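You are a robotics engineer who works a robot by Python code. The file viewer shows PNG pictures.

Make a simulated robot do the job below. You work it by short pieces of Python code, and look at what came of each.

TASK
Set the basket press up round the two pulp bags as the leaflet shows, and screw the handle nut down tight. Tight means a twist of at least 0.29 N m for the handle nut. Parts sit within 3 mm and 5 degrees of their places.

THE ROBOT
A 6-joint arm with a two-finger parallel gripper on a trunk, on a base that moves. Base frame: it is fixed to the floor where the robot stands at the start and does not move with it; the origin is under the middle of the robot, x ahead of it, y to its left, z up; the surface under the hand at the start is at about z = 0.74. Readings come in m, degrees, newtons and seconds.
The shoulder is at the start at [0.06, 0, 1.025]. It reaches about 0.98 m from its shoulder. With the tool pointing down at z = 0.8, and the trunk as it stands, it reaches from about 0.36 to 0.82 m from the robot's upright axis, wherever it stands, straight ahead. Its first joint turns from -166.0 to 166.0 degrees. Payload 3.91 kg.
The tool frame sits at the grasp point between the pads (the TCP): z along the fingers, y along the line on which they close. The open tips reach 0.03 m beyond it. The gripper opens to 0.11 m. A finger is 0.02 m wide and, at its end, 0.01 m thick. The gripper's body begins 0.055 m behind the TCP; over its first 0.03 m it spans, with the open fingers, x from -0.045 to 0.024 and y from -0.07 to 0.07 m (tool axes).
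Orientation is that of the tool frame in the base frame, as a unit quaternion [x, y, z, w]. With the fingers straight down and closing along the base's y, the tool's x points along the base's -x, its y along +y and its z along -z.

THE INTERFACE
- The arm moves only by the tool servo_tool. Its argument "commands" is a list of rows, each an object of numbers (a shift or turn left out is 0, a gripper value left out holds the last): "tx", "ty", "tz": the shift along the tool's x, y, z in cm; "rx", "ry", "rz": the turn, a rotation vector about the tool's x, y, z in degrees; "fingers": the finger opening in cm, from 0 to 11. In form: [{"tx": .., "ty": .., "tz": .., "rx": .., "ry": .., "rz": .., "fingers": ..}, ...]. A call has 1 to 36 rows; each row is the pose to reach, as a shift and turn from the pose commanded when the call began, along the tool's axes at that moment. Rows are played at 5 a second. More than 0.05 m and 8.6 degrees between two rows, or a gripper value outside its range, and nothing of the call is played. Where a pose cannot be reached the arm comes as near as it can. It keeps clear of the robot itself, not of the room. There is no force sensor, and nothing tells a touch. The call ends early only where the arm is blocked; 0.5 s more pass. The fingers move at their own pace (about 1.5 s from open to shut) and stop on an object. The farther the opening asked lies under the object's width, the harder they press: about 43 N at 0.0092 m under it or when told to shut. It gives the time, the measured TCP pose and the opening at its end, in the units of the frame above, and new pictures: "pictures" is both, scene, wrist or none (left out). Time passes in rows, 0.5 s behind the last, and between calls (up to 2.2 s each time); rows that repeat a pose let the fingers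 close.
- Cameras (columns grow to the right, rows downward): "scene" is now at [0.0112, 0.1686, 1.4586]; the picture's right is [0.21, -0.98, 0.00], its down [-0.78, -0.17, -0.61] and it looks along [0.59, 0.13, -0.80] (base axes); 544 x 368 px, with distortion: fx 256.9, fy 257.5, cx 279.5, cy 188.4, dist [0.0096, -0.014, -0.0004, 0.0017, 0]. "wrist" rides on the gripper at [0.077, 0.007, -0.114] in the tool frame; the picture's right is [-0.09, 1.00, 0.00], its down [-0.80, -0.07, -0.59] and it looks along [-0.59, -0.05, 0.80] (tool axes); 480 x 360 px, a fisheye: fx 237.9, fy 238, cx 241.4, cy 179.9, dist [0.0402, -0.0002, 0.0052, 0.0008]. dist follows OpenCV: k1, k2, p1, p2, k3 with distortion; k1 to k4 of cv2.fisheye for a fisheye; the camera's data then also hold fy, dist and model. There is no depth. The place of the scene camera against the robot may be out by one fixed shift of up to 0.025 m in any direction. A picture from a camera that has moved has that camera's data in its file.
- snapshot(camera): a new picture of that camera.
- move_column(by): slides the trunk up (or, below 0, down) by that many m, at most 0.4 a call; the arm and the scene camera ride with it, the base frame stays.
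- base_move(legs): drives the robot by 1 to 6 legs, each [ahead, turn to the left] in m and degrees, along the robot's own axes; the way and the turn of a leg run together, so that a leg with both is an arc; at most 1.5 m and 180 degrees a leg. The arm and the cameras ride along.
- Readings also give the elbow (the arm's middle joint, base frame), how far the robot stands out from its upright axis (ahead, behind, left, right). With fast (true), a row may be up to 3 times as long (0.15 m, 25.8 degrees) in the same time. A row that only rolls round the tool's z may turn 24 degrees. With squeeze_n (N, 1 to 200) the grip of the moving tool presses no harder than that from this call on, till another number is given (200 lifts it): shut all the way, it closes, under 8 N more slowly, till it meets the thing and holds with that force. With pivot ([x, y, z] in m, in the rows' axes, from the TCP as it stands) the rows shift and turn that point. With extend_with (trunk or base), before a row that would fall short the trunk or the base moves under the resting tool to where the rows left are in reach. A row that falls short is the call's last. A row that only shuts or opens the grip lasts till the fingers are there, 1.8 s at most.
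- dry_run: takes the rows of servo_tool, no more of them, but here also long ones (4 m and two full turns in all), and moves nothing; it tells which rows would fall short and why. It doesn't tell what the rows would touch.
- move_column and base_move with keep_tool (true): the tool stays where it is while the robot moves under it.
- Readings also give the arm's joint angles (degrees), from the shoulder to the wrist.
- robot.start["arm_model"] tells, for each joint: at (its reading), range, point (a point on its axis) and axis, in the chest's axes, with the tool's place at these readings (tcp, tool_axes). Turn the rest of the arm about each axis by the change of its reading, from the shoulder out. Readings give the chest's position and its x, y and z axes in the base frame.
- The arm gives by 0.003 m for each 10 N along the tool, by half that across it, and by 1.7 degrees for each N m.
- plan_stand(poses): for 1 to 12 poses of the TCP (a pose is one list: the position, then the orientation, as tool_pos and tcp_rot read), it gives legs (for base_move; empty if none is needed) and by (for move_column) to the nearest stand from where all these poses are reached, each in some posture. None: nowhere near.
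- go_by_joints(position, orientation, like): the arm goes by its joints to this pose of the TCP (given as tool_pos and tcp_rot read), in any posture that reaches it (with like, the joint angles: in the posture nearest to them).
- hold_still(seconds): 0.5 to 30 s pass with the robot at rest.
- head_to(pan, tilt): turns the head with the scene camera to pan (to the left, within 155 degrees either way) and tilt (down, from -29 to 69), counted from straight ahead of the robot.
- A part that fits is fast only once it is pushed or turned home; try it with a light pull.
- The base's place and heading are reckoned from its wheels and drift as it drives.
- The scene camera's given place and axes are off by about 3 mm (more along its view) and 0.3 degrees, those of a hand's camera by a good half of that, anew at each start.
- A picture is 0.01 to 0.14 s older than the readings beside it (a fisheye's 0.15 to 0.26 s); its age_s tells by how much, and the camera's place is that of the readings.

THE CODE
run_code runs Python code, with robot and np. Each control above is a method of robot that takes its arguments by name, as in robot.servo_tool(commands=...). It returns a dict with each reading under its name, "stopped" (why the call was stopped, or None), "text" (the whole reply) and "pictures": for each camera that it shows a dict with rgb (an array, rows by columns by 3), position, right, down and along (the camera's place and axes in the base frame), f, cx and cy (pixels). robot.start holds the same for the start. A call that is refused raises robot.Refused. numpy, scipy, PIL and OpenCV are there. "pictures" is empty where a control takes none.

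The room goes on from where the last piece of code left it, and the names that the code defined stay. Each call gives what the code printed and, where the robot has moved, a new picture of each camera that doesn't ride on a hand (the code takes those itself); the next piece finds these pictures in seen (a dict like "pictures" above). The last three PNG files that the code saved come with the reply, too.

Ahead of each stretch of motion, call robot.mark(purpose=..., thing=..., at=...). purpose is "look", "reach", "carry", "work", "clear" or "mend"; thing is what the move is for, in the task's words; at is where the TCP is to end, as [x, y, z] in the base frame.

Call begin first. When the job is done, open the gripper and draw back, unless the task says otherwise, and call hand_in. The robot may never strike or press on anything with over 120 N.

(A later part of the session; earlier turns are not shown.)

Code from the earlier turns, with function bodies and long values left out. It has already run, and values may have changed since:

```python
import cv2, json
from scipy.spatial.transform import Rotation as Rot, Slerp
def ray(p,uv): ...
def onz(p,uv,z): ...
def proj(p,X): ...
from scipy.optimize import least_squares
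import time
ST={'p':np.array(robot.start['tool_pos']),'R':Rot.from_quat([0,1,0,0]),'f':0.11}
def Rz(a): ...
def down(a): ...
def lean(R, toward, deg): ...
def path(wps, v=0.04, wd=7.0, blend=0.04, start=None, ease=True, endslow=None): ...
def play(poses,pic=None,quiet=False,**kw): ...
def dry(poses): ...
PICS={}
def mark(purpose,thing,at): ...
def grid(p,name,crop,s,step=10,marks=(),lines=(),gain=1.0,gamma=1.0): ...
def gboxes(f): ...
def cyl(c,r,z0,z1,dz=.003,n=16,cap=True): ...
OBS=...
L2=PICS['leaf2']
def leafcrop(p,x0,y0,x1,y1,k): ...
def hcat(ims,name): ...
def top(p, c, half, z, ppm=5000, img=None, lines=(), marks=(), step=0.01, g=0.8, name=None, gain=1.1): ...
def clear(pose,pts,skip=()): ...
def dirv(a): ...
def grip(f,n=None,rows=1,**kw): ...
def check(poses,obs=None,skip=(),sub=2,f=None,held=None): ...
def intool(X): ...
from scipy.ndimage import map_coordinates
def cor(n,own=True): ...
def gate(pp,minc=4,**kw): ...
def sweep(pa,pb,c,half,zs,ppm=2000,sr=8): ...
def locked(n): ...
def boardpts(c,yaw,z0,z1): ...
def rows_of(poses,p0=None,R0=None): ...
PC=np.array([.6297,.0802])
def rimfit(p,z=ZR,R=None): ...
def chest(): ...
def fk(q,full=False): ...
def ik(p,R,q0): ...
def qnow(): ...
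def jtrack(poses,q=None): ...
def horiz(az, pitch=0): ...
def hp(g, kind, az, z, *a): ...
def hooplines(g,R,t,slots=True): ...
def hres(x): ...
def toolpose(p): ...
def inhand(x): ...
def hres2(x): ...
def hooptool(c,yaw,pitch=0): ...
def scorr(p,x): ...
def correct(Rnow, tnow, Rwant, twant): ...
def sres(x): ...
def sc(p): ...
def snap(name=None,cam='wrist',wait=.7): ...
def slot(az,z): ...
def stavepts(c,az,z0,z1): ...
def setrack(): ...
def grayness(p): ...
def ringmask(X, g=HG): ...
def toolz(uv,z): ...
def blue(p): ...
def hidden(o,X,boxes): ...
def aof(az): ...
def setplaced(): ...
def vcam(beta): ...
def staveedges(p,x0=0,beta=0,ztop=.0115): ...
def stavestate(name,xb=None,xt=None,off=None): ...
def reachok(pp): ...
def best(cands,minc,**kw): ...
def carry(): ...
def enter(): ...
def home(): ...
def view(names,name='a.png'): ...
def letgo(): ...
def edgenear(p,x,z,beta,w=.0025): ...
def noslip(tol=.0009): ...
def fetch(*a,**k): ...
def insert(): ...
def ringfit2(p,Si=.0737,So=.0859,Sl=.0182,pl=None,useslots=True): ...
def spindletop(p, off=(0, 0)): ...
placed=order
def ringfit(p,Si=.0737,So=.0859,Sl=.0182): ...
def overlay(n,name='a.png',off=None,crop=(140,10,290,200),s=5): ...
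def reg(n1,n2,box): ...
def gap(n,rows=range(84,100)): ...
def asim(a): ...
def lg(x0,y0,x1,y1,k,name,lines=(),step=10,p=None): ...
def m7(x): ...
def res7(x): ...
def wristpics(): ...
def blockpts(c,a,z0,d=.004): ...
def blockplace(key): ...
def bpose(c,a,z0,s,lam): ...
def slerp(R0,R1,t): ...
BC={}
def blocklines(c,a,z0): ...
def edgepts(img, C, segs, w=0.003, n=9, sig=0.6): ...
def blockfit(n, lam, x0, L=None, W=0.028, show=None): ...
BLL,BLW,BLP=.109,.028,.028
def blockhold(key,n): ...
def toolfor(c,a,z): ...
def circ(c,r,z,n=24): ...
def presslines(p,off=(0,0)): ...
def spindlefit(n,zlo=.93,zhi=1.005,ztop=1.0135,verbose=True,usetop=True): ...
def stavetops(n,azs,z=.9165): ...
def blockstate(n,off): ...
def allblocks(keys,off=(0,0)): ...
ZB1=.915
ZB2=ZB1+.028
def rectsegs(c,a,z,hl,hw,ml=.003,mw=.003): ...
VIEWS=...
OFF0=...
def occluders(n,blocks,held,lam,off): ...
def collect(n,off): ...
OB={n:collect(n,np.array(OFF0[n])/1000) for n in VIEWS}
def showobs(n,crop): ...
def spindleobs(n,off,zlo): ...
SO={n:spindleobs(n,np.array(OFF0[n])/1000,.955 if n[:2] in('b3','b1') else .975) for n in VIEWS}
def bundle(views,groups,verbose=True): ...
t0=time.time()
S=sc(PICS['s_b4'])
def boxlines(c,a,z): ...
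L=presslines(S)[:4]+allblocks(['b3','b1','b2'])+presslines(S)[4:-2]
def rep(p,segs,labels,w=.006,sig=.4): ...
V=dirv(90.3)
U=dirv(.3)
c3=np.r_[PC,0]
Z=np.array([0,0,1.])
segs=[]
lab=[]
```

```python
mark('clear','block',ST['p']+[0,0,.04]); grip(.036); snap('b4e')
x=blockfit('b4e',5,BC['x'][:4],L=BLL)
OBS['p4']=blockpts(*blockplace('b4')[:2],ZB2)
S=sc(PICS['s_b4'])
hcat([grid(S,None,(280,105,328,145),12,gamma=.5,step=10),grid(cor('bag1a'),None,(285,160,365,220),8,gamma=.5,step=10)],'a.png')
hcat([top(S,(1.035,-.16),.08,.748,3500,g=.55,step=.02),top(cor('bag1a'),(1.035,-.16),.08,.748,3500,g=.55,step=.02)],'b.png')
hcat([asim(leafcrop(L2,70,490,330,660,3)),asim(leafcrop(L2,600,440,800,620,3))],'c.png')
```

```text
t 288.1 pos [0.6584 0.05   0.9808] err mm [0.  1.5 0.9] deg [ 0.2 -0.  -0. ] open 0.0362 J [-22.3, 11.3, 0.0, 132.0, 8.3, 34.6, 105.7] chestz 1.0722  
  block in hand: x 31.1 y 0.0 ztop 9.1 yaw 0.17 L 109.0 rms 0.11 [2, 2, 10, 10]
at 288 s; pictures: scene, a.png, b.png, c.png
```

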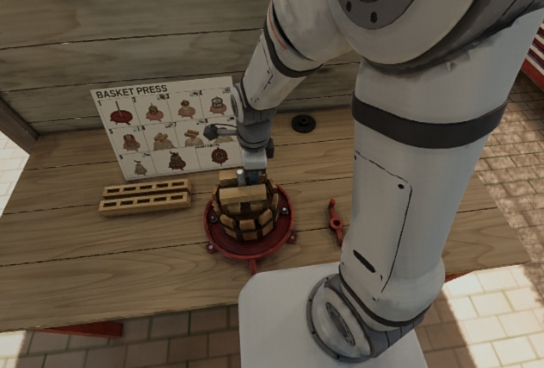

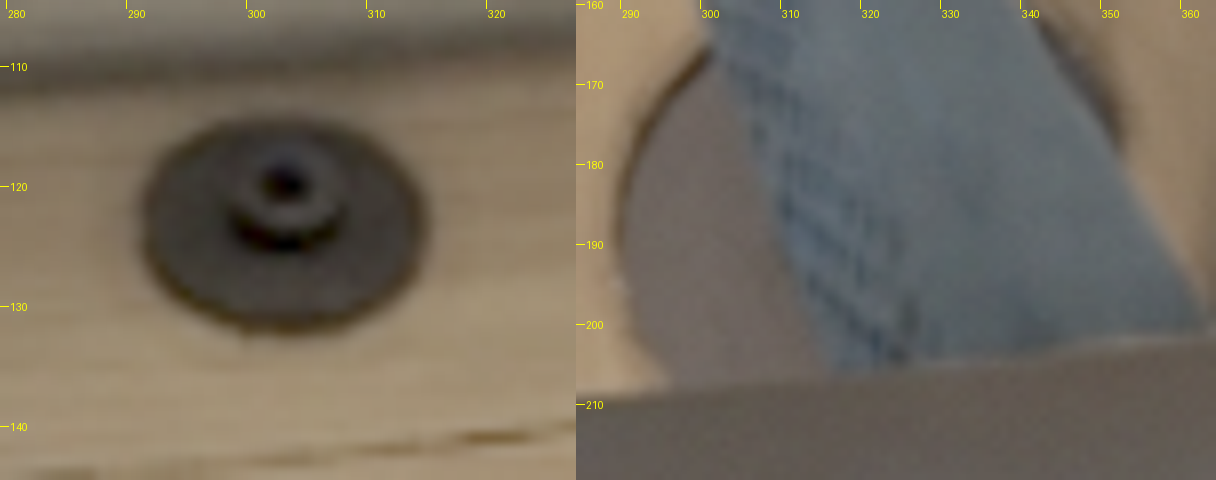

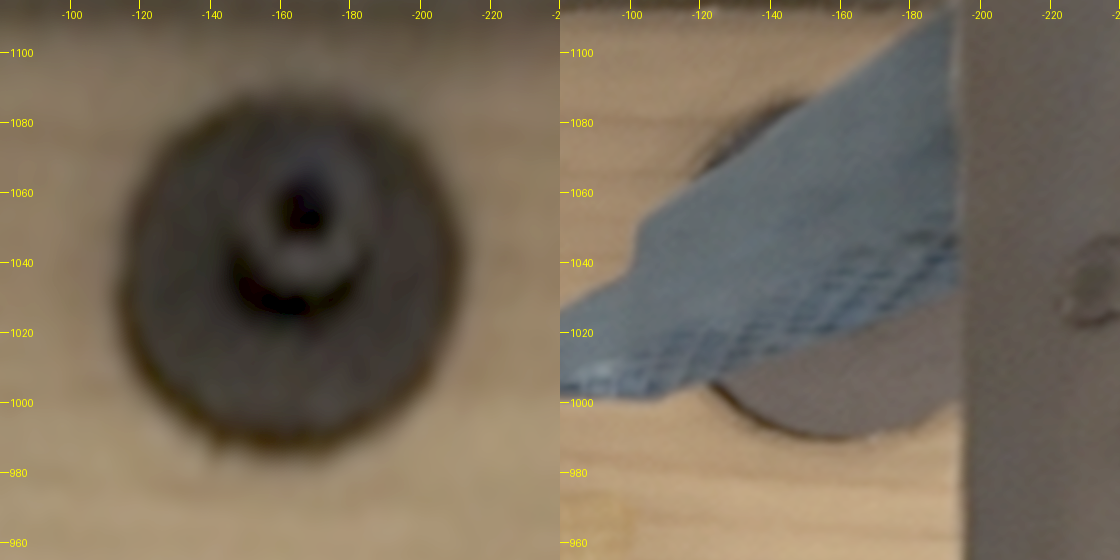

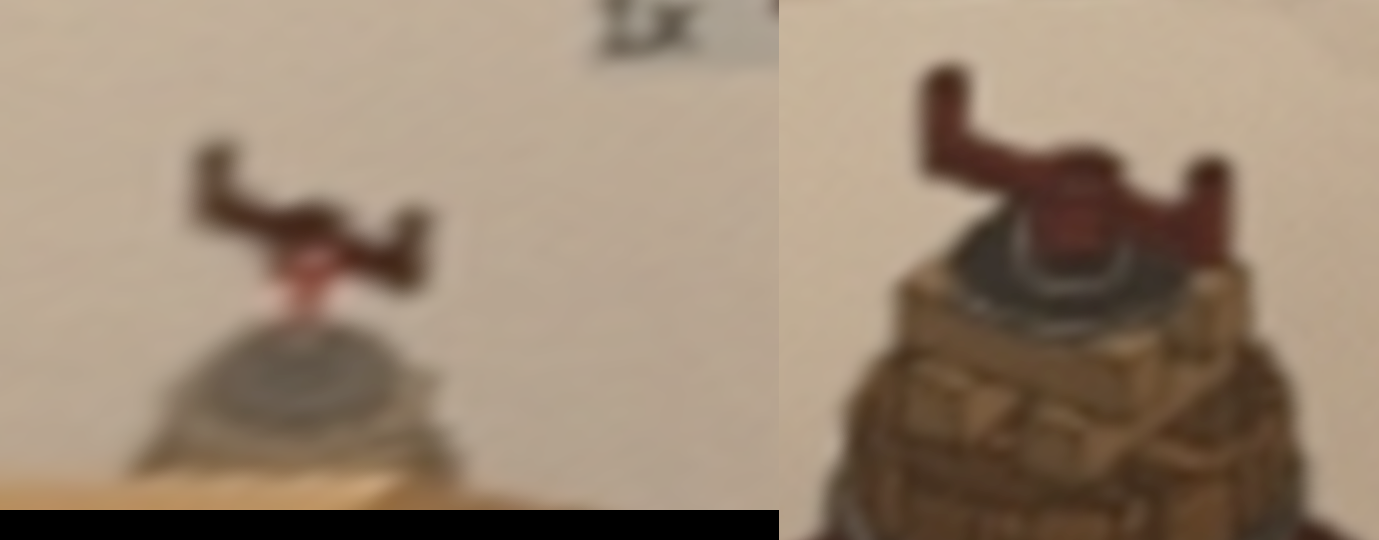

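```python
WC=np.array([1.0385,-.162]); OBS['washer']=np.r_[cyl(WC,.048,.74,.746,n=40),cyl(WC,.02,.746,.761,n=24)]
Rg=down(180); G=np.r_[WC,.779]; P0,R0=ST['p'].copy(),ST['R']
pp=path([(P0+[0,-.008,.042],None,None,.025),(np.array([.80,-.05,1.0]),slerp(R0,Rg,.5),.06),(G+[-.025,0,.09],Rg,.06),(G+[0,0,.028],Rg,.06,.025)],blend=[.014,.08,.03],v=.046,wd=8.2)
cc=check(pp,obs=['spindle','placed','p1','p3','p2','p4','washer','table','wall','leaflet']); d=dry(pp)
print(len(pp),reachok(pp),cc,d); print(gboxes(.06))
```

```text
17 True {'spindle': (11.5, 'tip-', 0), 'placed': (37.0, 'tip+', 0), 'p1': (36.0, 'tip+', 0), 'p3': (10.1, 'tip-', 0), 'p2': (14.6, 'tip-', 0), 'p4': (3.3, 'tip-', 1), 'washer': (18.9, 'tip+', 16), 'table': (37.0, 'tip+', 16), 'wall': (24.6, 'fore', 16)} every row is in reach
{'rail': ((-0.024, -0.058, -0.08), (0.024, 0.058, -0.055)), 'white': ((-0.026, -0.056, -0.112), (0.026, 0.056, -0.08)), 'box': ((-0.047, -0.022, -0.112), (-0.024, 0.022, -0.058)), 'wrist': ((-0.038, -0.038, -0.21), (0.038, 0.038, -0.112)), 'cam': ((0.063, -0.008, -0.148), (0.102, 0.022, -0.105)), 'stalk': ((0.03, -0.005, -0.135), (0.07, 0.019, -0.118)), 'tip+': ((-0.01, 0.03, 0), (0.01, 0.04, 0.03)), 'fin+': ((-0.01, 0.03, -0.06), (0.01, 0.045, 0)), 'tip-': ((-0.01, -0.04, 0), (0.01, -0.03, 0.03)), 'fin-': ((-0.01, -0.045, -0.06), (0.01, -0.03, 0))}
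at 288 s; pictures: scene
```

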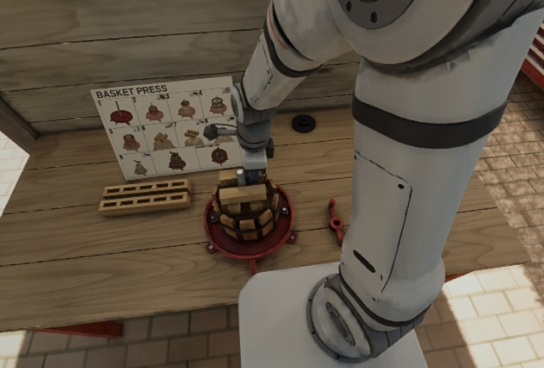

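```python
Rg=lean(down(180),180,5); G=np.r_[WC+[-.002,0],.779]
pp=path([(P0+[0,-.008,.042],None,None,.025),(np.array([.80,-.05,1.0]),slerp(R0,Rg,.5),.06),(G+[-.025,0,.09],Rg,.06),(G+[-.002,0,.028],Rg,.06,.025)],blend=[.014,.08,.03],v=.046,wd=8.2)
cc=check(pp,obs=['spindle','placed','p1','p3','p2','p4','washer','table','wall','leaflet']); d=dry(pp); print(cc,d)
assert d.startswith('every')
mark('reach','pressure plate',G); play(pp); snap('wa'); p=cor('wa')
grid(p,'a.png',(150,20,330,200),5,step=20,gamma=.55,lines=[circ(WC,.048,.746,48),circ(WC,.02,.761),circ(WC,.02,.746),circ(WC,.01,.761)])
snap('s_blocks',cam='scene')
```

```text
{'spindle': (11.4, 'tip-', 0), 'placed': (37.0, 'tip+', 0), 'p1': (35.9, 'tip+', 0), 'p3': (10.1, 'tip-', 0), 'p2': (14.6, 'tip-', 0), 'p4': (3.3, 'tip-', 0), 'washer': (19.0, 'tip+', 16), 'table': (36.3, 'tip+', 16)} every row is in reach
t 291.9 pos [ 1.0369 -0.161   0.8072] err mm [2.4 1.  0.2] deg [-0.2  0.2  0. ] open 0.06 J [4.7, 66.2, 0.0, 60.2, 0.2, 48.8, -4.3] chestz 1.0722
at 292 s; pictures: scene, a.png
```

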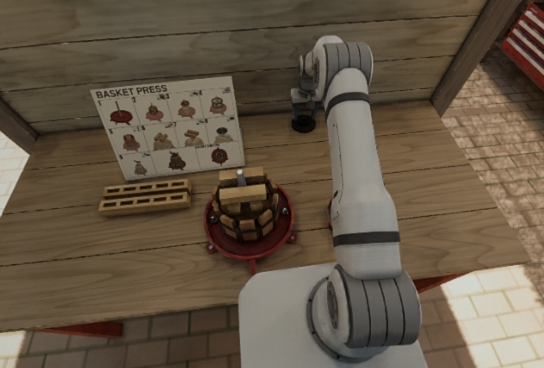

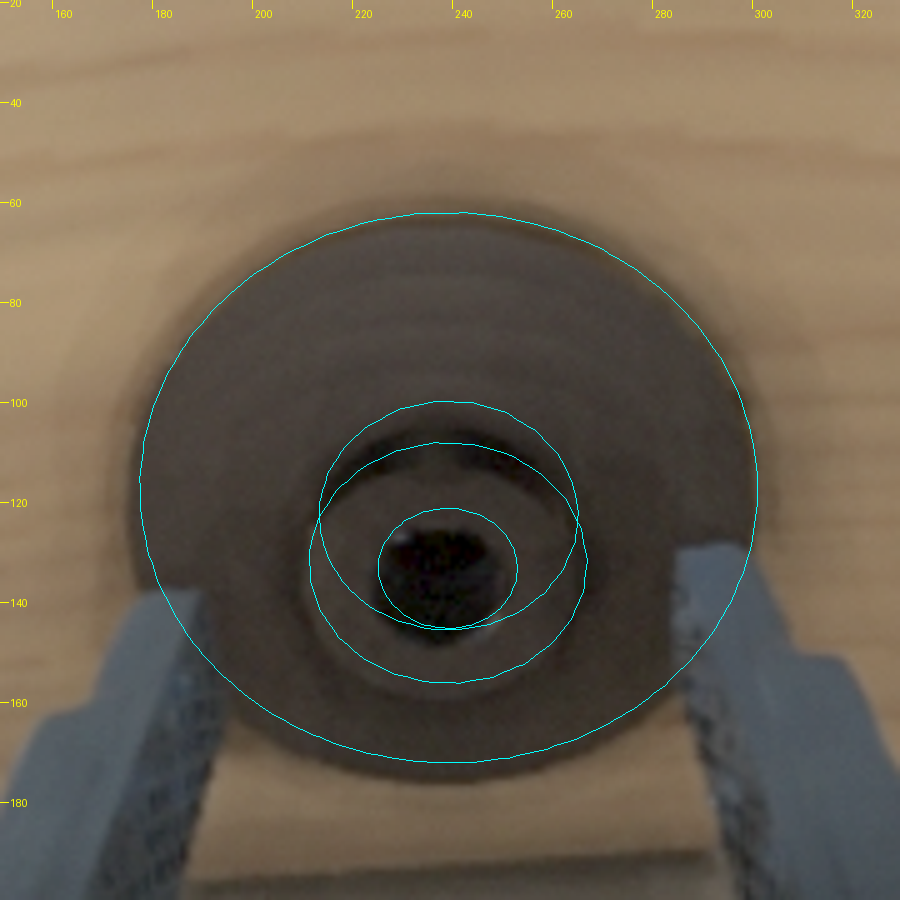

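```python
def stretch(p,lo,hi,g=.7):
    q=dict(p); q['rgb']=(np.clip((p['rgb'].astype(float)-lo)/(hi-lo),0,1)**g*255).astype(np.uint8); return q
def circsegs(c,r,z,angs,half=.0012): return [(np.r_[c[:2],z]+r*dirv(t)-dirv(t+90)*half,np.r_[c[:2],z]+r*dirv(t)+dirv(t+90)*half,dirv(t)) for t in angs]
def circfit(p,c,r,z,angs,w=.003,fixr=False,img=None):
    c=np.array(c[:2],float)
    for ww in(w,w*.6):
        E=edgepts(p['rgb'] if img is None else img,p,circsegs(c,r,z,angs),ww); X=np.array([onz(p,q,z)[:2] for k,q,g in E])
        o=least_squares(lambda x:(np.linalg.norm(X-x[:2],axis=1)-(r if fixr else x[2]))*1000,[*c,r],x_scale=.001,loss='soft_l1',f_scale=.3); c=o.x[:2]; r=r if fixr else o.x[2]
    return c,r,round(o.fun.std(),2),len(X)
p=cor('wa'); print(p['position'],toolpose(p)[0]-ST['p'])
for z in(.7445,.7475):
    print('rim',z,circfit(p,WC+[.003,-.001],.048,z,list(range(-30,31,10))+list(range(100,261,10))))
for z in(.757,.76,.763):
    print('hole',z,circfit(p,WC+[.003,-.001],.0095,z,range(0,360,20),w=.002))
grid(stretch(p,0,55),'a.png',(165,50,315,190),7,step=20)
```

```text
[ 0.9531 -0.1534  0.9099] [ 0.0016 -0.0002  0.0002]
rim 0.7445 (array([ 1.042, -0.163]), np.float64(0.05074736675158937), np.float64(0.52), 44)
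rim 0.7475 (array([ 1.0405, -0.163 ]), np.float64(0.04966296544286842), np.float64(0.57), 46)
hole 0.757 (array([ 1.0437, -0.1641]), np.float64(0.009979612021829476), np.float64(0.38), 33)
hole 0.76 (array([ 1.042 , -0.1639]), np.float64(0.009769320155059128), np.float64(0.38), 32)
hole 0.763 (array([ 1.0403, -0.1636]), np.float64(0.009606283953473167), np.float64(0.39), 33)
at 292 s; pictures: a.png
```

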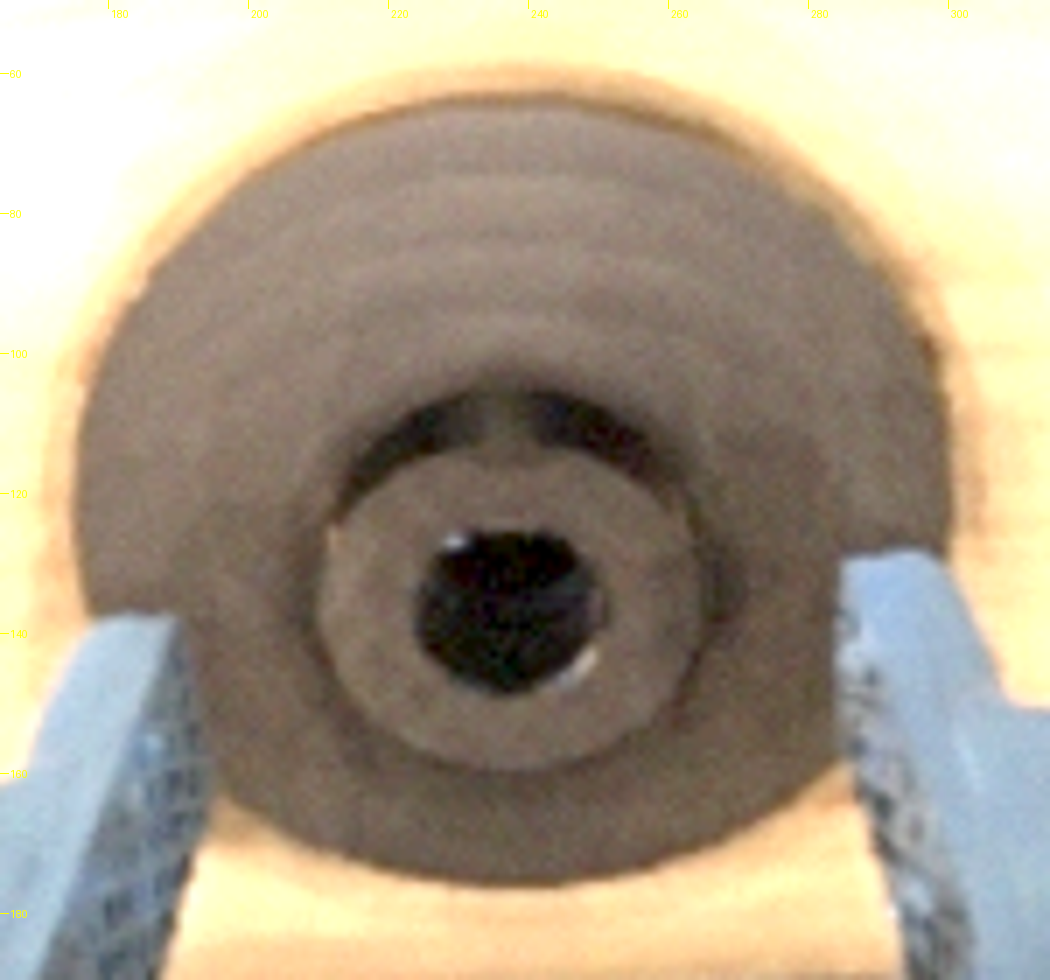

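```python
WC=np.array([1.0412,-.1635]); G=np.r_[WC+[-.0022-.0016,.0002],.7785]
play(path([(G,Rg,.056,.014)])); r=grip(0.0,200); snap('wb'); p=cor('wb')
C=vcam(5)|{'rgb':p['rgb']}
for z in(.017,.019,.021): print('hole',z,circfit(C,[-.002,0],.0097,z,range(0,360,20),w=.003))
for z in(.031,.033,.035): print('rim',z,circfit(C,[-.002,0],.05,z,list(range(-80,81,10))+[170,180,190]))
grid(stretch(p,0,70),'a.png',(150,30,330,210),5,step=20)
```

```text
t 293.1 pos [ 1.039  -0.1629  0.7798] err mm [1.6 0.4 1.3] deg [-0.2  0.2  0. ] open 0.0561 J [4.7, 69.2, 0.0, 58.3, 0.2, 47.6, -4.3] chestz 1.0722  
t 294.2 pos [ 1.0387 -0.1632  0.7798] err mm [1.3 0.1 1.3] deg [-0.2  0.2  0. ] open 0.0389 J [4.7, 69.3, 0.0, 58.3, 0.2, 47.6, -4.3] chestz 1.0722  
hole 0.017 (array([-0.0024,  0.    ]), np.float64(0.009842808931649747), np.float64(0.45), 36)
hole 0.019 (array([-0.0039, -0.0001]), np.float64(0.010009088759722297), np.float64(0.46), 36)
hole 0.021 (array([-0.0053, -0.0003]), np.float64(0.010166861237925649), np.float64(0.48), 36)
rim 0.031 (array([-0.0019,  0.0015]), np.float64(0.050251309827219856), np.float64(0.51), 38)
rim 0.033 (array([-0.0032,  0.0014]), np.float64(0.0510015442144987), np.float64(0.53), 37)
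rim 0.035 (array([-0.0038,  0.0007]), np.float64(0.05102992411650062), np.float64(0.68), 36)
at 294 s; pictures: scene, a.png
```

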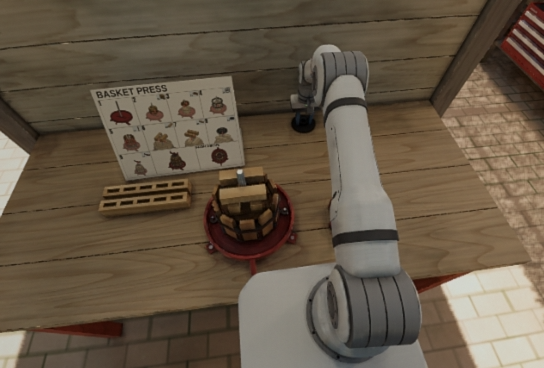

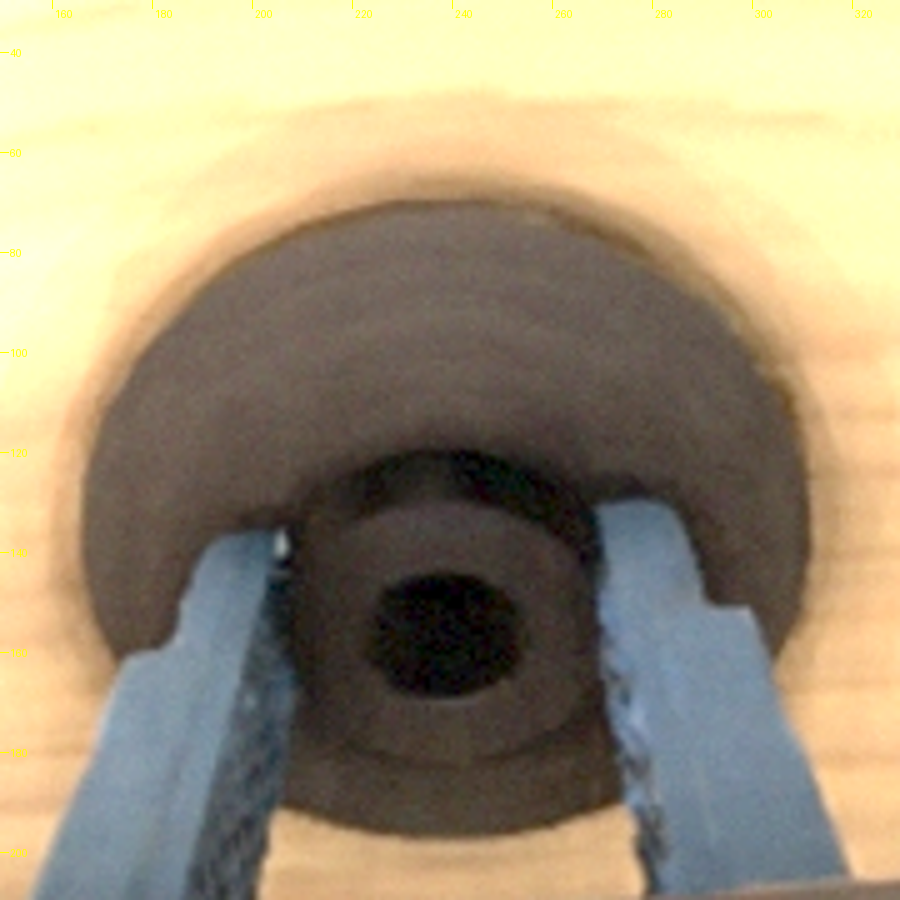

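```python
for z in(.016,.018,.02): print('hub',z,circfit(C,[-.003,0],.02,z,list(range(-60,61,15))+list(range(135,226,15)),w=.002))
WH=dict(x=-.0031,z=.0395,beta=5)
def heldpose(c,z,a,H):  # tool pose that puts the held part's bottom centre at c, z
    return np.r_[np.array(c)-H['x']*dirv(a)[:2],z+H['z']],lean(down(a),a,H['beta'])
OBS.pop('washer')
HW=intool(np.r_[cyl(WC,.05,.7395,.7465,n=60),cyl(WC,.02,.746,.761,n=24),cyl(WC,.05,.7395,.7396,n=60)])
H,RH=heldpose(PC+[.064,0],1.0145+.010,180,WH); P0=ST['p'].copy()
pp=path([(P0+[-.004,0,.04],None,None,.025),(np.array([.86,0.0,1.04]),RH),(H+[.05,0,.006],RH),(H,RH,None,.03)],blend=[.02,.1,.03],v=.044)
cc=check(pp,obs=['spindle','placed','p2','p4','wall','leaflet'],f=.04,held=HW); d=dry(pp); print(len(pp),cc,d)
assert d.startswith('every') and all(v[0]>10 for v in cc.values())
mark('carry','pressure plate',heldpose(PC,.971,180,WH)[0]); play(pp); snap('wc'); p=cor('wc'); C=vcam(5)|{'rgb':p['rgb']}
print('hole',circfit(C,[-.003,0],.0097,.018,range(0,360,20),w=.003))
grid(p,'a.png',(120,0,360,210),4.5,step=20,gamma=.7,lines=presslines(p)[:-2]+allblocks(['b3','b1','b2','b4']))
```

```text
hub 0.016 (array([-0.0023,  0.0001]), np.float64(0.019521101684469112), np.float64(0.41), 31)
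hub 0.018 (array([-0.0037, -0.0001]), np.float64(0.019862601997526475), np.float64(0.33), 29)
hub 0.02 (array([-0.0051, -0.0003]), np.float64(0.02015172988690293), np.float64(0.38), 30)
16 {'held/spindle': (12.1, 15), 'wall': (39.4, 'box', 0), 'held/wall': (27.3, 0)} every row is in reach
t 297.8 pos [0.6879 0.0802 1.0632] err mm [-2.7 -0.  -0.8] deg [ 0.3  0.  -0.1] open 0.0389 J [-27.8, 6.9, 0.0, 120.9, -3.0, 47.7, 30.4] chestz 1.0722  
hole (array([-0.0036, -0.0001]), np.float64(0.01018865990447786), np.float64(0.35), 36)
at 298 s; pictures: scene, a.png
```

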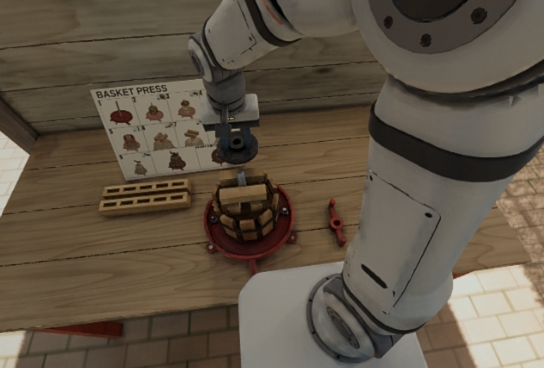

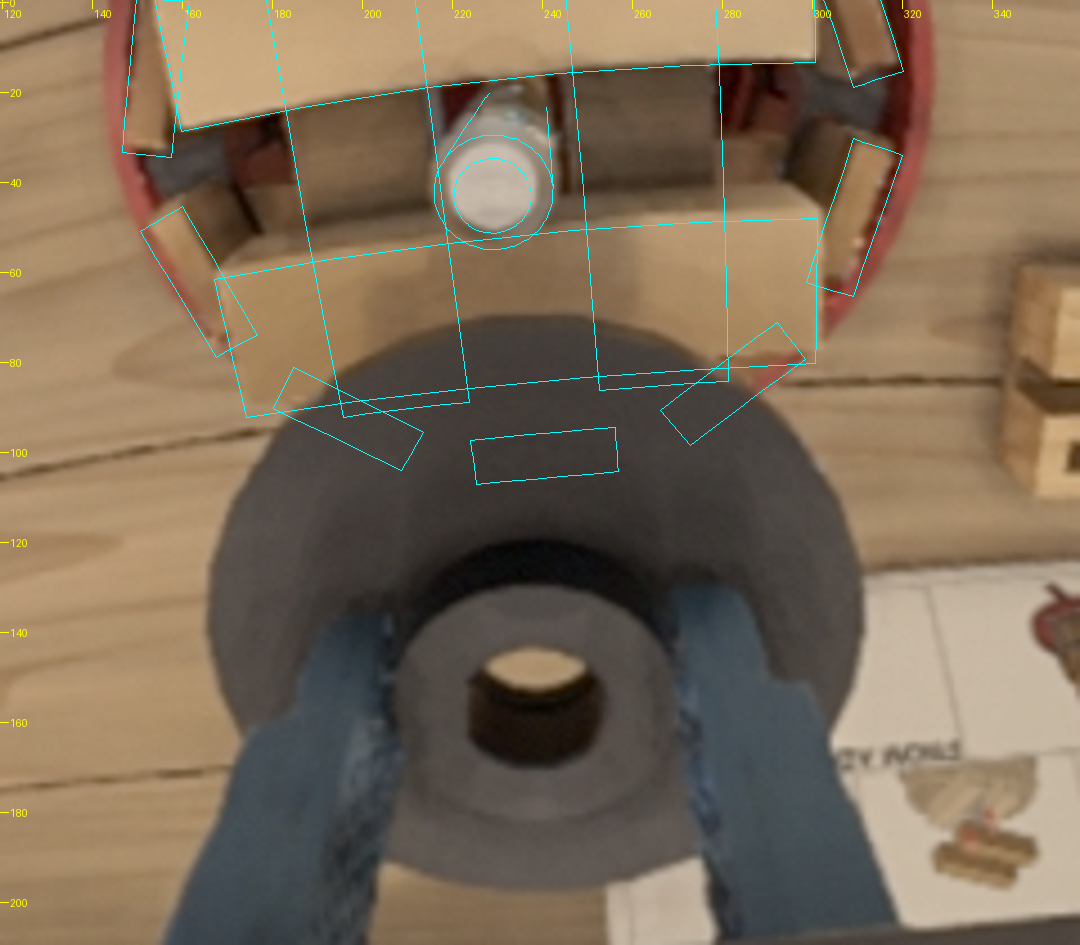

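```python
st=circfit(p,PC,.0059,1.0147,range(0,360,20),w=.002); off=st[0]-PC; print('spindle',off*1000,st[1:])
c3=np.r_[PC+off,0]; segs=[];lab=[]
for nm,v0 in(('b1 outer',.042),('b1 inner',.014),('b3 inner',-.014),('b3 outer',-.042)):
    segs.append((c3+V*v0-U*.011+Z*.943,c3+V*v0+U*.010+Z*.943,V)); lab.append(nm)
for nm,v0,u0,u1 in(('b2 left',.0545,-.026,-.016),('b2 right',-.0545,-.034,-.016),('b4 left',.0545,.017,.039),('b4 right',-.0545,.017,.039)):
    segs.append((c3+V*v0+U*u0+Z*.971,c3+V*v0+U*u1+Z*.971,V)); lab.append(nm)
for nm,u0,v0,v1 in(('b2 inner',-.014,-.05,.05),('b4 inner',.014,-.05,-.02),('b4 inner',.014,.02,.05),('b4 outer',.042,.042,.053)):
    segs.append((c3+V*v0+U*u0+Z*.971,c3+V*v1+U*u0+Z*.971,U)); lab.append(nm)
rep(p,segs,lab,w=.0035)
WH['x']=-.0036
tp,tR=toolpose(p); tV=tR*Rot.from_euler('y',5,degrees=True); tw=tp+tV.apply([WH['x'],-.0001,WH['z']])-np.r_[off,0]; print('plate bottom centre',(tw-np.r_[PC,1.0147])*1000,np.degrees((down(180).inv()*tV).as_rotvec()))
```

```text
spindle [-1.6047  0.2856] (np.float64(0.005918085830667412), np.float64(0.08), 36)
b1 outer [-1.1 -1.6 -1.8] median -1.6
b1 inner [-2.5 -2.4 -2.3] median -2.4
b3 inner [ 2.  -0.3  1.8] median 1.8
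b3 outer [-0.9 -0.5 -0.7] median -0.7
b2 left [-0.1] median -0.1
b2 right [-0.8 -0.7] median -0.7
b4 left [0.9 1.  0.9] median 0.9
b4 right [0.1 0.1 1.5] median 0.1
b2 inner [1.3 1.3 1.2 1.  0.9 1.1 1.1 1.  1.2 1.1 0.8 0.8 1.  0.7 0.9 0.9] median 1.0
b4 inner [-0.1 -0.2 -0.1  0.1] median -0.1
b4 inner [-0.4 -0.4 -0.2 -0.3] median -0.3
b4 outer [-0.9 -0.8] median -0.9
plate bottom centre [65.4552 -0.4234 10.436 ] [-0.0472 -0.0398 -0.0678]
at 298 s; pictures: none, as the robot has not moved
```

```python
D=np.r_[PC,1.0147]-tw; P1=ST['p']+D+[-.0002,0,0]
pp=path([(P1+[0,0,.008],None,None,.022),(P1+[0,0,-.018],None,None,.006)],blend=.004)
print(np.round([(q[0]-P1)*1000 for q in pp],1).tolist())
play(pp); snap('wd'); p=cor('wd'); C=vcam(5)|{'rgb':p['rgb']}
print('hole',circfit(C,[-.003,0],.0097,.018,range(0,360,20),w=.003))
grid(p,'a.png',(120,0,360,210),4.5,step=20,gamma=.7,lines=presslines(p)[:1]+allblocks(['b3','b1','b2']))
```

```text
[[59.1, -0.4, 10.2], [40.5, -0.3, 9.5], [19.6, -0.1, 8.7], [0.6, -0.0, 6.5], [0.0, 0.0, 0.3], [0.0, 0.0, -5.4], [0.0, 0.0, -11.1], [0.0, 0.0, -16.2], [0.0, 0.0, -18.0]]
t 299.9 pos [0.6269 0.0798 1.0372] err mm [ 2.  -0.8  1.6] deg [ 0.2 -0.3  0.1] open 0.039 J [-33.2, 2.3, 0.0, 131.7, -4.3, 41.5, 36.9] chestz 1.0735  
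hole (array([-0.0046, -0.0003]), np.float64(0.009568197644705805), np.float64(0.57), 33)
at 300 s; pictures: scene, a.png
```

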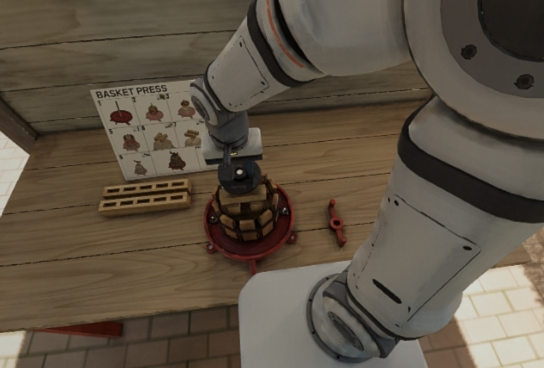

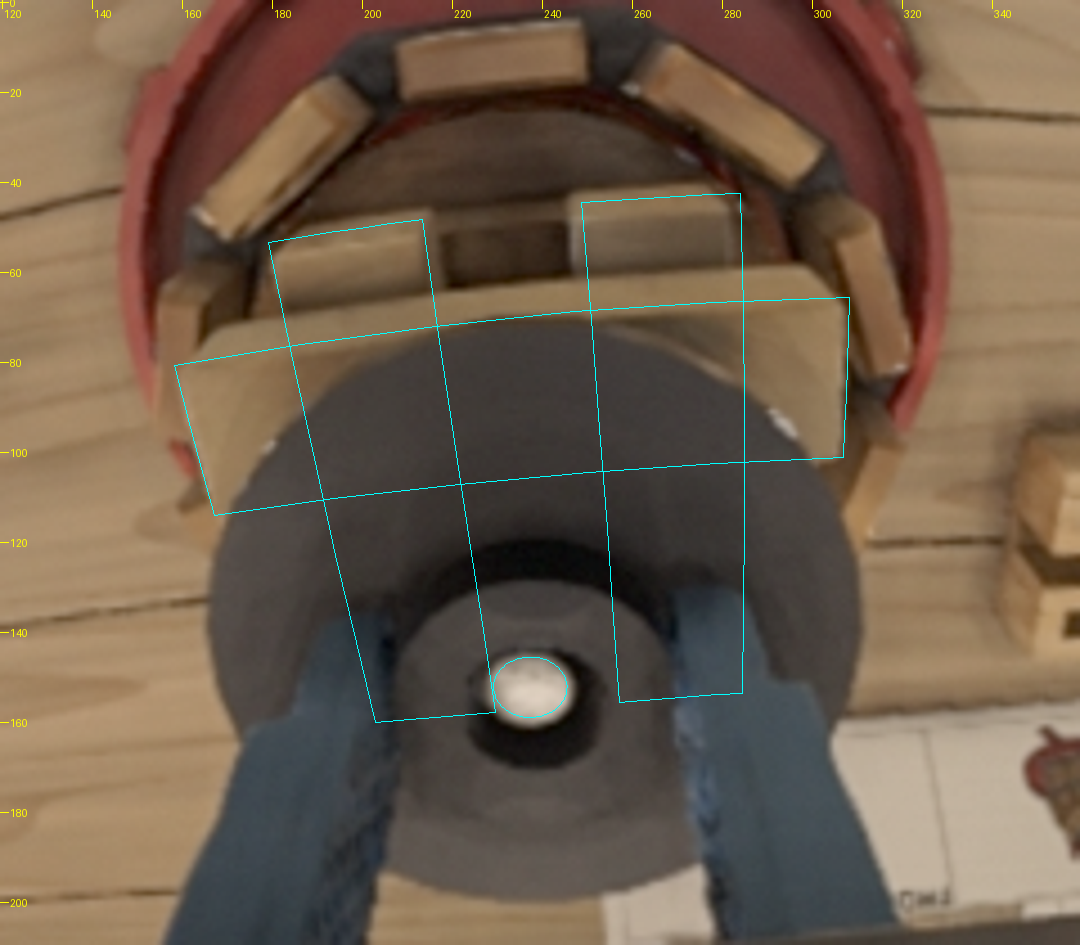

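```python
pp=path([(P1+[0,0,-.036],None,None,.009),(P1+[0,0,-.0442],None,None,.004)],blend=.002)
play(pp); snap('we'); p=cor('we'); C=vcam(5)|{'rgb':p['rgb']}
print(reg('wd','we',(200,115,275,190)))
hcat([grid(cor(n),None,(140,0,340,210),3,step=20,gamma=.7) for n in('wd','we')],'a.png')
```

```text
t 301.3 pos [0.6259 0.08   1.0107] err mm [ 1.  -0.6  1.3] deg [-0.1 -0.2  0. ] open 0.0389 J [-33.2, 5.3, 0.0, 133.3, -4.8, 37.3, 37.4] chestz 1.0736  
(array([0.36, 3.47], dtype=float32), 0.355)
at 302 s; pictures: scene, a.png
```

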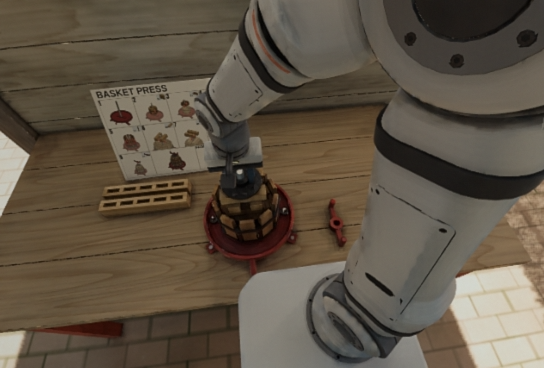

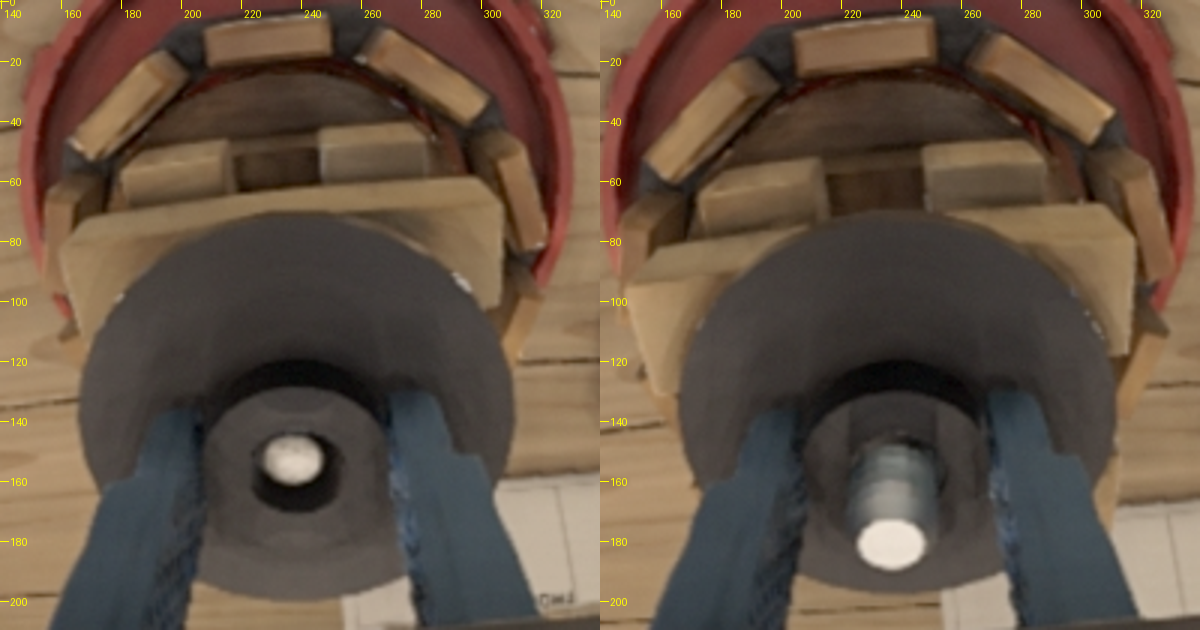

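```python
mark('clear','pressure plate',ST['p']+[0,0,.04]); grip(.052); snap('wf'); p=cor('wf')
rim=circfit(p,PC,.05,.978,list(range(110,251,10))+[-10,0,10]); print('plate',(rim[0]-PC)*1000,rim[1:])
st=circfit(p,PC,.0059,1.0147,range(0,360,20),w=.002); off=st[0]-PC; print('spindle',off*1000,st[1:])
for n in ('wd','wf'):
    p=cor(n); c3=np.r_[PC,0]; segs=[];lab=[]
    for nm,v0 in(('b1 outer',.042),('b1 inner',.014),('b3 inner',-.014),('b3 outer',-.042)):
        segs.append((c3+V*v0-U*.052+Z*.943,c3+V*v0-U*.043+Z*.943,V)); lab.append(nm)
    for nm,v0 in(('b1 end top',.028),('b3 end top',-.028)):
        segs.append((c3+V*(v0-.009)-U*.0545+Z*.943,c3+V*(v0+.009)-U*.0545+Z*.943,U)); lab.append(nm)
    for nm,r_ in(('stave180 out',.084),('stave180 in',.0755)):
        segs.append((c3-V*.012-U*r_+Z*.9165,c3+V*.012-U*r_+Z*.9165,U)); lab.append(nm)
    for nm,v0 in(('stave180 l',.0165),('stave180 r',-.0165)):
        segs.append((c3+V*v0-U*.083+Z*.9165,c3+V*v0-U*.077+Z*.9165,V)); lab.append(nm)
    segs.append((c3-V*.052-U*.042+Z*.971,c3-V*.035-U*.042+Z*.971,U)); lab.append('b2 outer')
    rep(p,segs,lab,w=.0035); print()
grid(p,'a.png',(140,0,340,210),5,step=20,gamma=.7,lines=presslines(p,off)[:1]+allblocks(['b3','b1','b2'],off)+[circ(PC+off,.05,.978,48)]+presslines(p,off)[4:-2])
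```

```text
t 302.3 pos [0.6239 0.0797 1.0106] err mm [-1.1 -0.9  1.2] deg [-0.2 -0.2  0. ] open 0.0525 J [-33.5, 5.3, 0.0, 133.4, -5.0, 37.2, 37.9] chestz 1.0734  
plate [-0.6637  2.3646] (np.float64(0.050782077945687246), np.float64(0.53), 32)
spindle [-0.7378  0.4423] (np.float64(0.006014748087637052), np.float64(0.19), 36)
b1 outer [-2.2 -1.4] median -1.8
b1 inner [-2.4 -2.6] median -2.5
b3 inner [-0.9  2.2] median 0.6
b3 outer [-0.4] median -0.4
b1 end top [-1.8 -2. ] median -1.9
b3 end top [-1.6 -1.8] median -1.7
stave180 out [-2.7 -2.7 -2.6] median -2.7
stave180 in [-0.2 -0.2 -0.2] median -0.2
stave180 l [1.3 1.1] median 1.2
stave180 r [-0.9 -1. ] median -0.9
b2 outer [2.3] median 2.3

b1 outer [-1.3 -2.1] median -1.7
b1 inner [-1.5 -1.7] median -1.6
b3 inner [] 
b3 outer [-0.1 -3.1] median -1.6
b1 end top [-3. -3.] median -3.0
b3 end top [-2.8 -2.9] median -2.9
stave180 out [-3.2] median -3.2
stave180 in [-0.7 -0.7 -0.7] median -0.7
stave180 l [1.9 1.9] median 1.9
stave180 r [-0.1 -0. ] median -0.1
b2 outer [1.  0.9] median 1.0
at 302 s; pictures: scene, a.png
```

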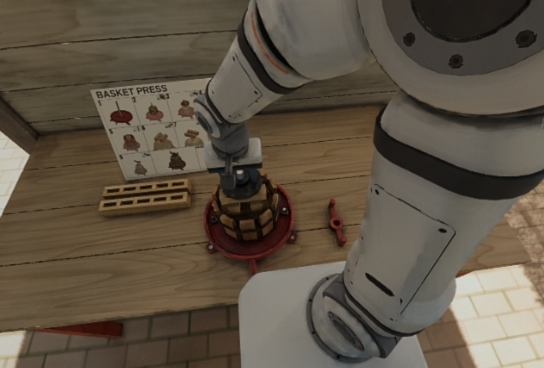

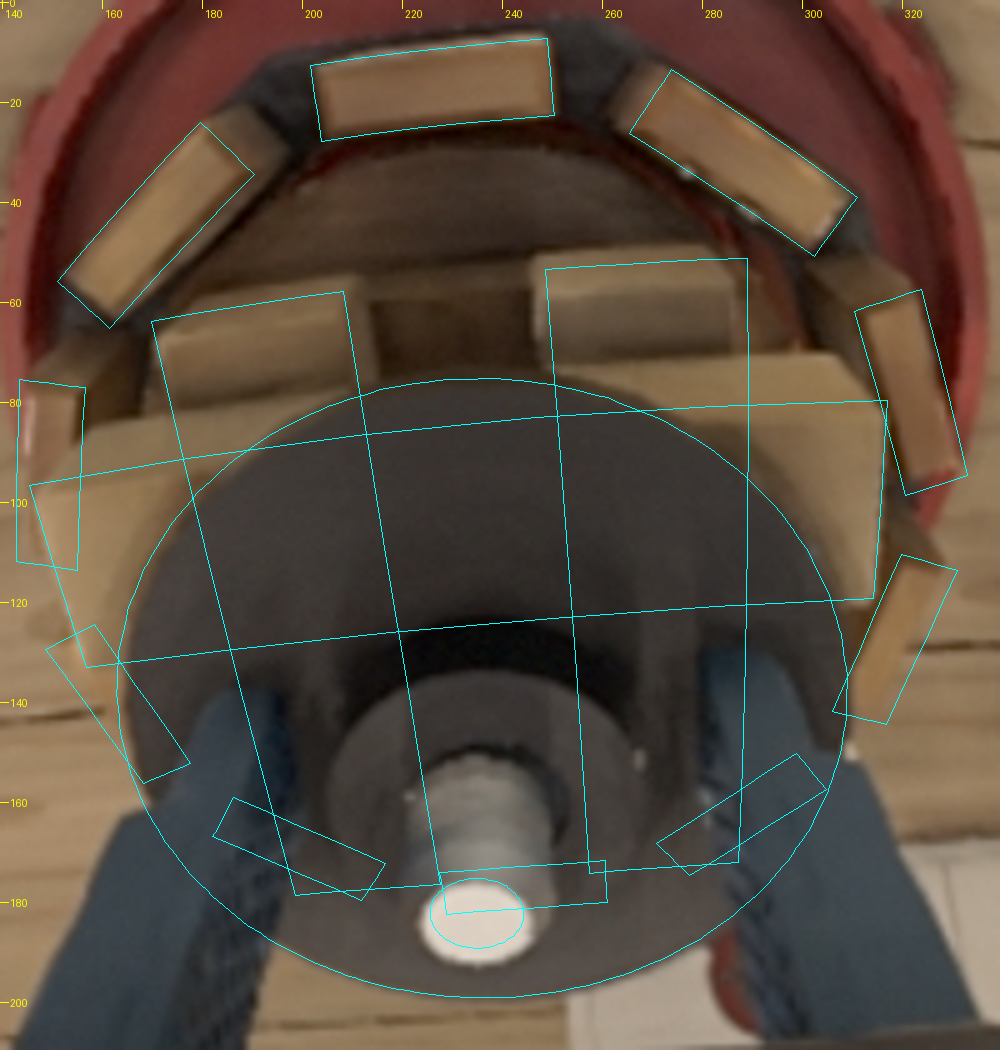

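```python
def profile(p,A,B,N,w=.008,step=.00025,z=None):
    s=np.arange(-w,w+1e-9,step); a=cv2.GaussianBlur(p['rgb'].astype(np.float32),(0,0),.4).mean(2); V_=0
    for t in np.linspace(0,1,15):
        q=proj(p,A+(B-A)*t+s[:,None]*N); V_=V_+map_coordinates(a,[q[:,1],q[:,0]],order=1)/15
    g=np.gradient(V_); pk=[(round(s[i]*1000,1),round(float(g[i]),2)) for i in range(2,len(s)-2) if abs(g[i])>=np.abs(g[max(0,i-3):i+4]).max() and abs(g[i])>.35]
    return [(float(a),b) for a,b in pk]
for n in('wd','we','wf'):
    p=cor(n); st=circfit(p,PC,.0059,1.0147,range(0,360,20),w=.002); off=st[0]-PC; c3=np.r_[PC+off,0]; print(n,'spindle',np.round(off*1000,1),'cam',np.round(p['position']-c3,4))
    for nm,v0,u0,z in(('b1 top',.026,-.0545,.943),('b1 bot',.026,-.0545,.915),('b3 top',-.028,-.0545,.943),('b3 bot',-.028,-.0545,.915),('ridge',0,-.0455,.915),('b2 bot',.03,-.042,.943),('b2 top',.046,-.042,.971),('stave',0,-.0798,.9165),('board',0,-.0705,.891)):
        print('  ',nm,profile(p,c3+V*(v0-.006)+U*u0+Z*z,c3+V*(v0+.006)+U*u0+Z*z,U))
```

```text
wd spindle [-0.8  0. ] cam [-0.0868  0.0095  1.139 ]
   b1 top [(-1.0, 7.99), (4.3, -2.86)]
   b1 bot [(-7.5, 0.53), (-5.2, 0.41), (0.8, -0.52), (3.5, 7.1)]
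   b3 top [(-6.0, 0.9), (-3.5, -1.27), (-1.0, 7.02), (3.3, 3.33), (4.8, -2.36)]
   b3 bot [(-7.2, 0.83), (0.8, -1.05), (3.5, 6.48)]
   ridge [(-6.5, -1.22), (-4.5, 2.15), (-0.5, -1.57)]
   b2 bot [(0.0, -1.8), (2.3, 7.02), (6.5, 0.38)]
   b2 top [(-4.7, 7.7), (-2.0, 1.13), (1.3, -1.17), (3.3, 0.72)]
   stave [(-6.0, 8.66), (-2.7, 2.62), (4.8, -6.69), (6.8, -3.64)]
   board [(-5.5, 0.44), (-3.0, -6.04), (-1.0, -3.37), (3.8, 2.16)]
we spindle [ 1.2 -1.6] cam [-0.0886  0.0098  1.1144]
   b1 top [(-6.2, -0.7), (-3.0, 8.87), (-0.5, 1.09), (2.5, -4.86), (5.3, -0.41)]
   b1 bot [(-1.5, -0.76), (2.0, 7.44), (4.8, 0.89)]
   b3 top [(-6.0, -1.28), (-3.0, 7.13), (-0.7, 1.5), (1.5, 1.55), (3.0, -2.85), (7.3, -1.07)]
   b3 bot [(-7.2, 1.04), (-1.7, -0.95), (2.0, 6.85), (7.0, 0.46)]
   ridge [(-6.0, 1.78), (-1.5, -1.32)]
   b2 bot [(-7.2, -0.43), (-2.2, -2.0), (1.0, 5.98), (7.5, -1.79)]
   b2 top [(-7.0, 8.08), (-3.2, 1.52), (0.8, 1.6), (2.0, -1.16), (6.3, -0.78)]
   stave [(-4.5, 2.25), (3.0, -3.37), (5.0, -7.35)]
   board [(-4.7, -2.99), (-2.5, -6.73), (1.5, 2.11)]
wf spindle [-0.7  0.4] cam [-0.0891  0.011   1.1123]
   b1 top [(-7.5, 0.38), (-5.2, -0.72), (-2.2, 7.12), (0.5, 1.17), (4.3, -3.2)]
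   b1 bot [(-0.5, -0.59), (3.0, 6.55), (6.3, 1.04)]
   b3 top [(-7.0, 0.61), (-5.2, -0.9), (-2.2, 5.45), (2.8, 1.17), (4.0, -1.15), (6.8, -1.15)]
   b3 bot [(-7.2, 0.72), (-0.5, -0.87), (3.0, 4.7)]
   ridge [(-7.5, -1.23), (-5.2, 2.1), (-3.5, 0.96), (-0.2, -1.2)]
   b2 bot [(-1.0, -1.97), (2.0, 6.6), (7.0, -1.36)]
   b2 top [(-6.0, 8.82), (-2.7, 0.83), (-1.0, 0.36), (0.5, -0.47), (2.8, -1.13)]
   stave [(-6.7, 11.71), (-5.2, -3.55), (-3.0, 1.34), (4.3, -5.8), (6.3, -5.25)]
   board [(-3.2, -5.22), (-1.0, -4.69), (3.0, 2.03), (5.3, -0.41)]
at 302 s; pictures: none, as the robot has not moved
```

```python
OBS['washer']=np.r_[cyl(PC,.0515,.971,.978,n=80),cyl(PC,.021,.978,.992,n=30)]
OBS['p1']=blockpts(PC+[.002,.026],.3,ZB1,.002); OBS['p3']=blockpts(PC+[.002,-.0287],.3,ZB1,.002)
Rn=lean(down(180.3),0,15); zt=Rn.apply([0,0,1])
def endpose(v): return np.r_[PC+[.0535,v],.9245]-.03*zt
N1=endpose(.0275); P0,R0=ST['p'].copy(),ST['R']
pp=path([(P0+[.006,0,.02],None,None,.02),(N1-zt*.078,Rn,.038),(N1-zt*.03,Rn,.038,.022),(N1,Rn,.038,.012)],blend=[.01,.025,.004],v=.04,wd=7)
cc=check(pp,obs=['spindle','placed','p1','p3','p2','p4','washer','board1'],sub=4); d=dry(pp); print(len(pp),cc,d,reachok(pp))
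print({n:clear((N1,Rn,.038),OBS[n]) for n in('placed','p1','p3','p4','washer','board1')})
print(np.round([q[0]-np.r_[PC,0] for q in pp],3))
```

```text
10 {'spindle': (11.8, 'tip-', 2), 'placed': (5.5, 'tip+', 9), 'p1': (3.8, 'tip-', 9), 'p3': (12.9, 'tip-', 7), 'p2': (9.2, 'tip-', 0), 'p4': (6.0, 'tip+', 9), 'washer': (2.0, 'tip+', 0), 'board1': (11.2, 'tip+', 9)} every row is in reach True
{'placed': (0.005454534132857291, 'tip+'), 'p1': (0.0037696414424545095, 'tip-'), 'p3': (0.012903984872567656, 'tip-'), 'p4': (0.0060297518229274465, 'tip+'), 'washer': (0.004110734799889373, 'fin-'), 'board1': (0.011246847710566256, 'tip+')}
[[-0.003  0.     1.015]
 [ 0.009  0.003  1.029]
 [ 0.035  0.012  1.029]
 [ 0.061  0.021  1.029]
 [ 0.077  0.027  1.013]
 [ 0.072  0.027  0.993]
 [ 0.068  0.027  0.977]
 [ 0.065  0.027  0.966]
 [ 0.062  0.027  0.957]
 [ 0.061  0.027  0.953]]
at 302 s; pictures: scene
```

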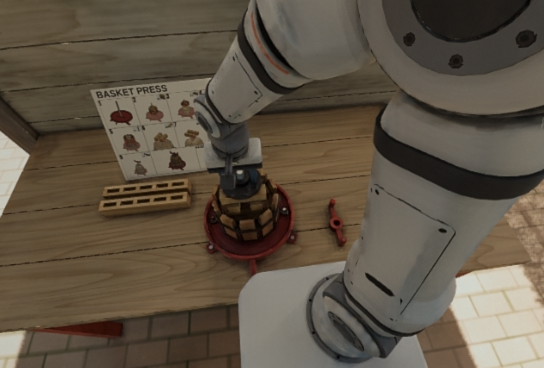

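```python
mark('mend','block',N1); play(pp); snap('m1a'); p=cor('m1a')
st=circfit(p,PC,.0059,1.0147,range(0,360,20),w=.003); off=st[0]-PC; print('spindle',np.round(off*1000,1),st[1:],'cam',p['position']-np.r_[PC,0],'tool',(toolpose(p)[0]-ST['p'])*1000)
L=presslines(p,off)[:1]+allblocks(['b3','b1','b4'],off)+[circ(PC+off,.05,.978,48)]+presslines(p,off)[4:-2]
hcat([grid(p,None,(120,20,320,210),3,step=20,gamma=.6,lines=L),grid(p,None,(120,20,320,210),3,step=20,gamma=.6)],'a.png')
grid(p,'b.png',(190,110,290,200),9,step=10,gamma=.55)
```

```text
t 304.8 pos [0.6892 0.1084 0.9535] err mm [-1.7  0.7  0. ] deg [ 0.1 -0.  -0. ] open 0.0381 J [-26.8, 26.9, 0.0, 113.7, 8.6, 53.1, 21.1] chestz 1.0734  
spindle [ 1.2 -0.2] (np.float64(0.005982676213364308), np.float64(0.07), 35) cam [0.0178 0.0368 1.0789] tool [-0.0446  1.0232  0.6798]
at 305 s; pictures: scene, a.png, b.png
```

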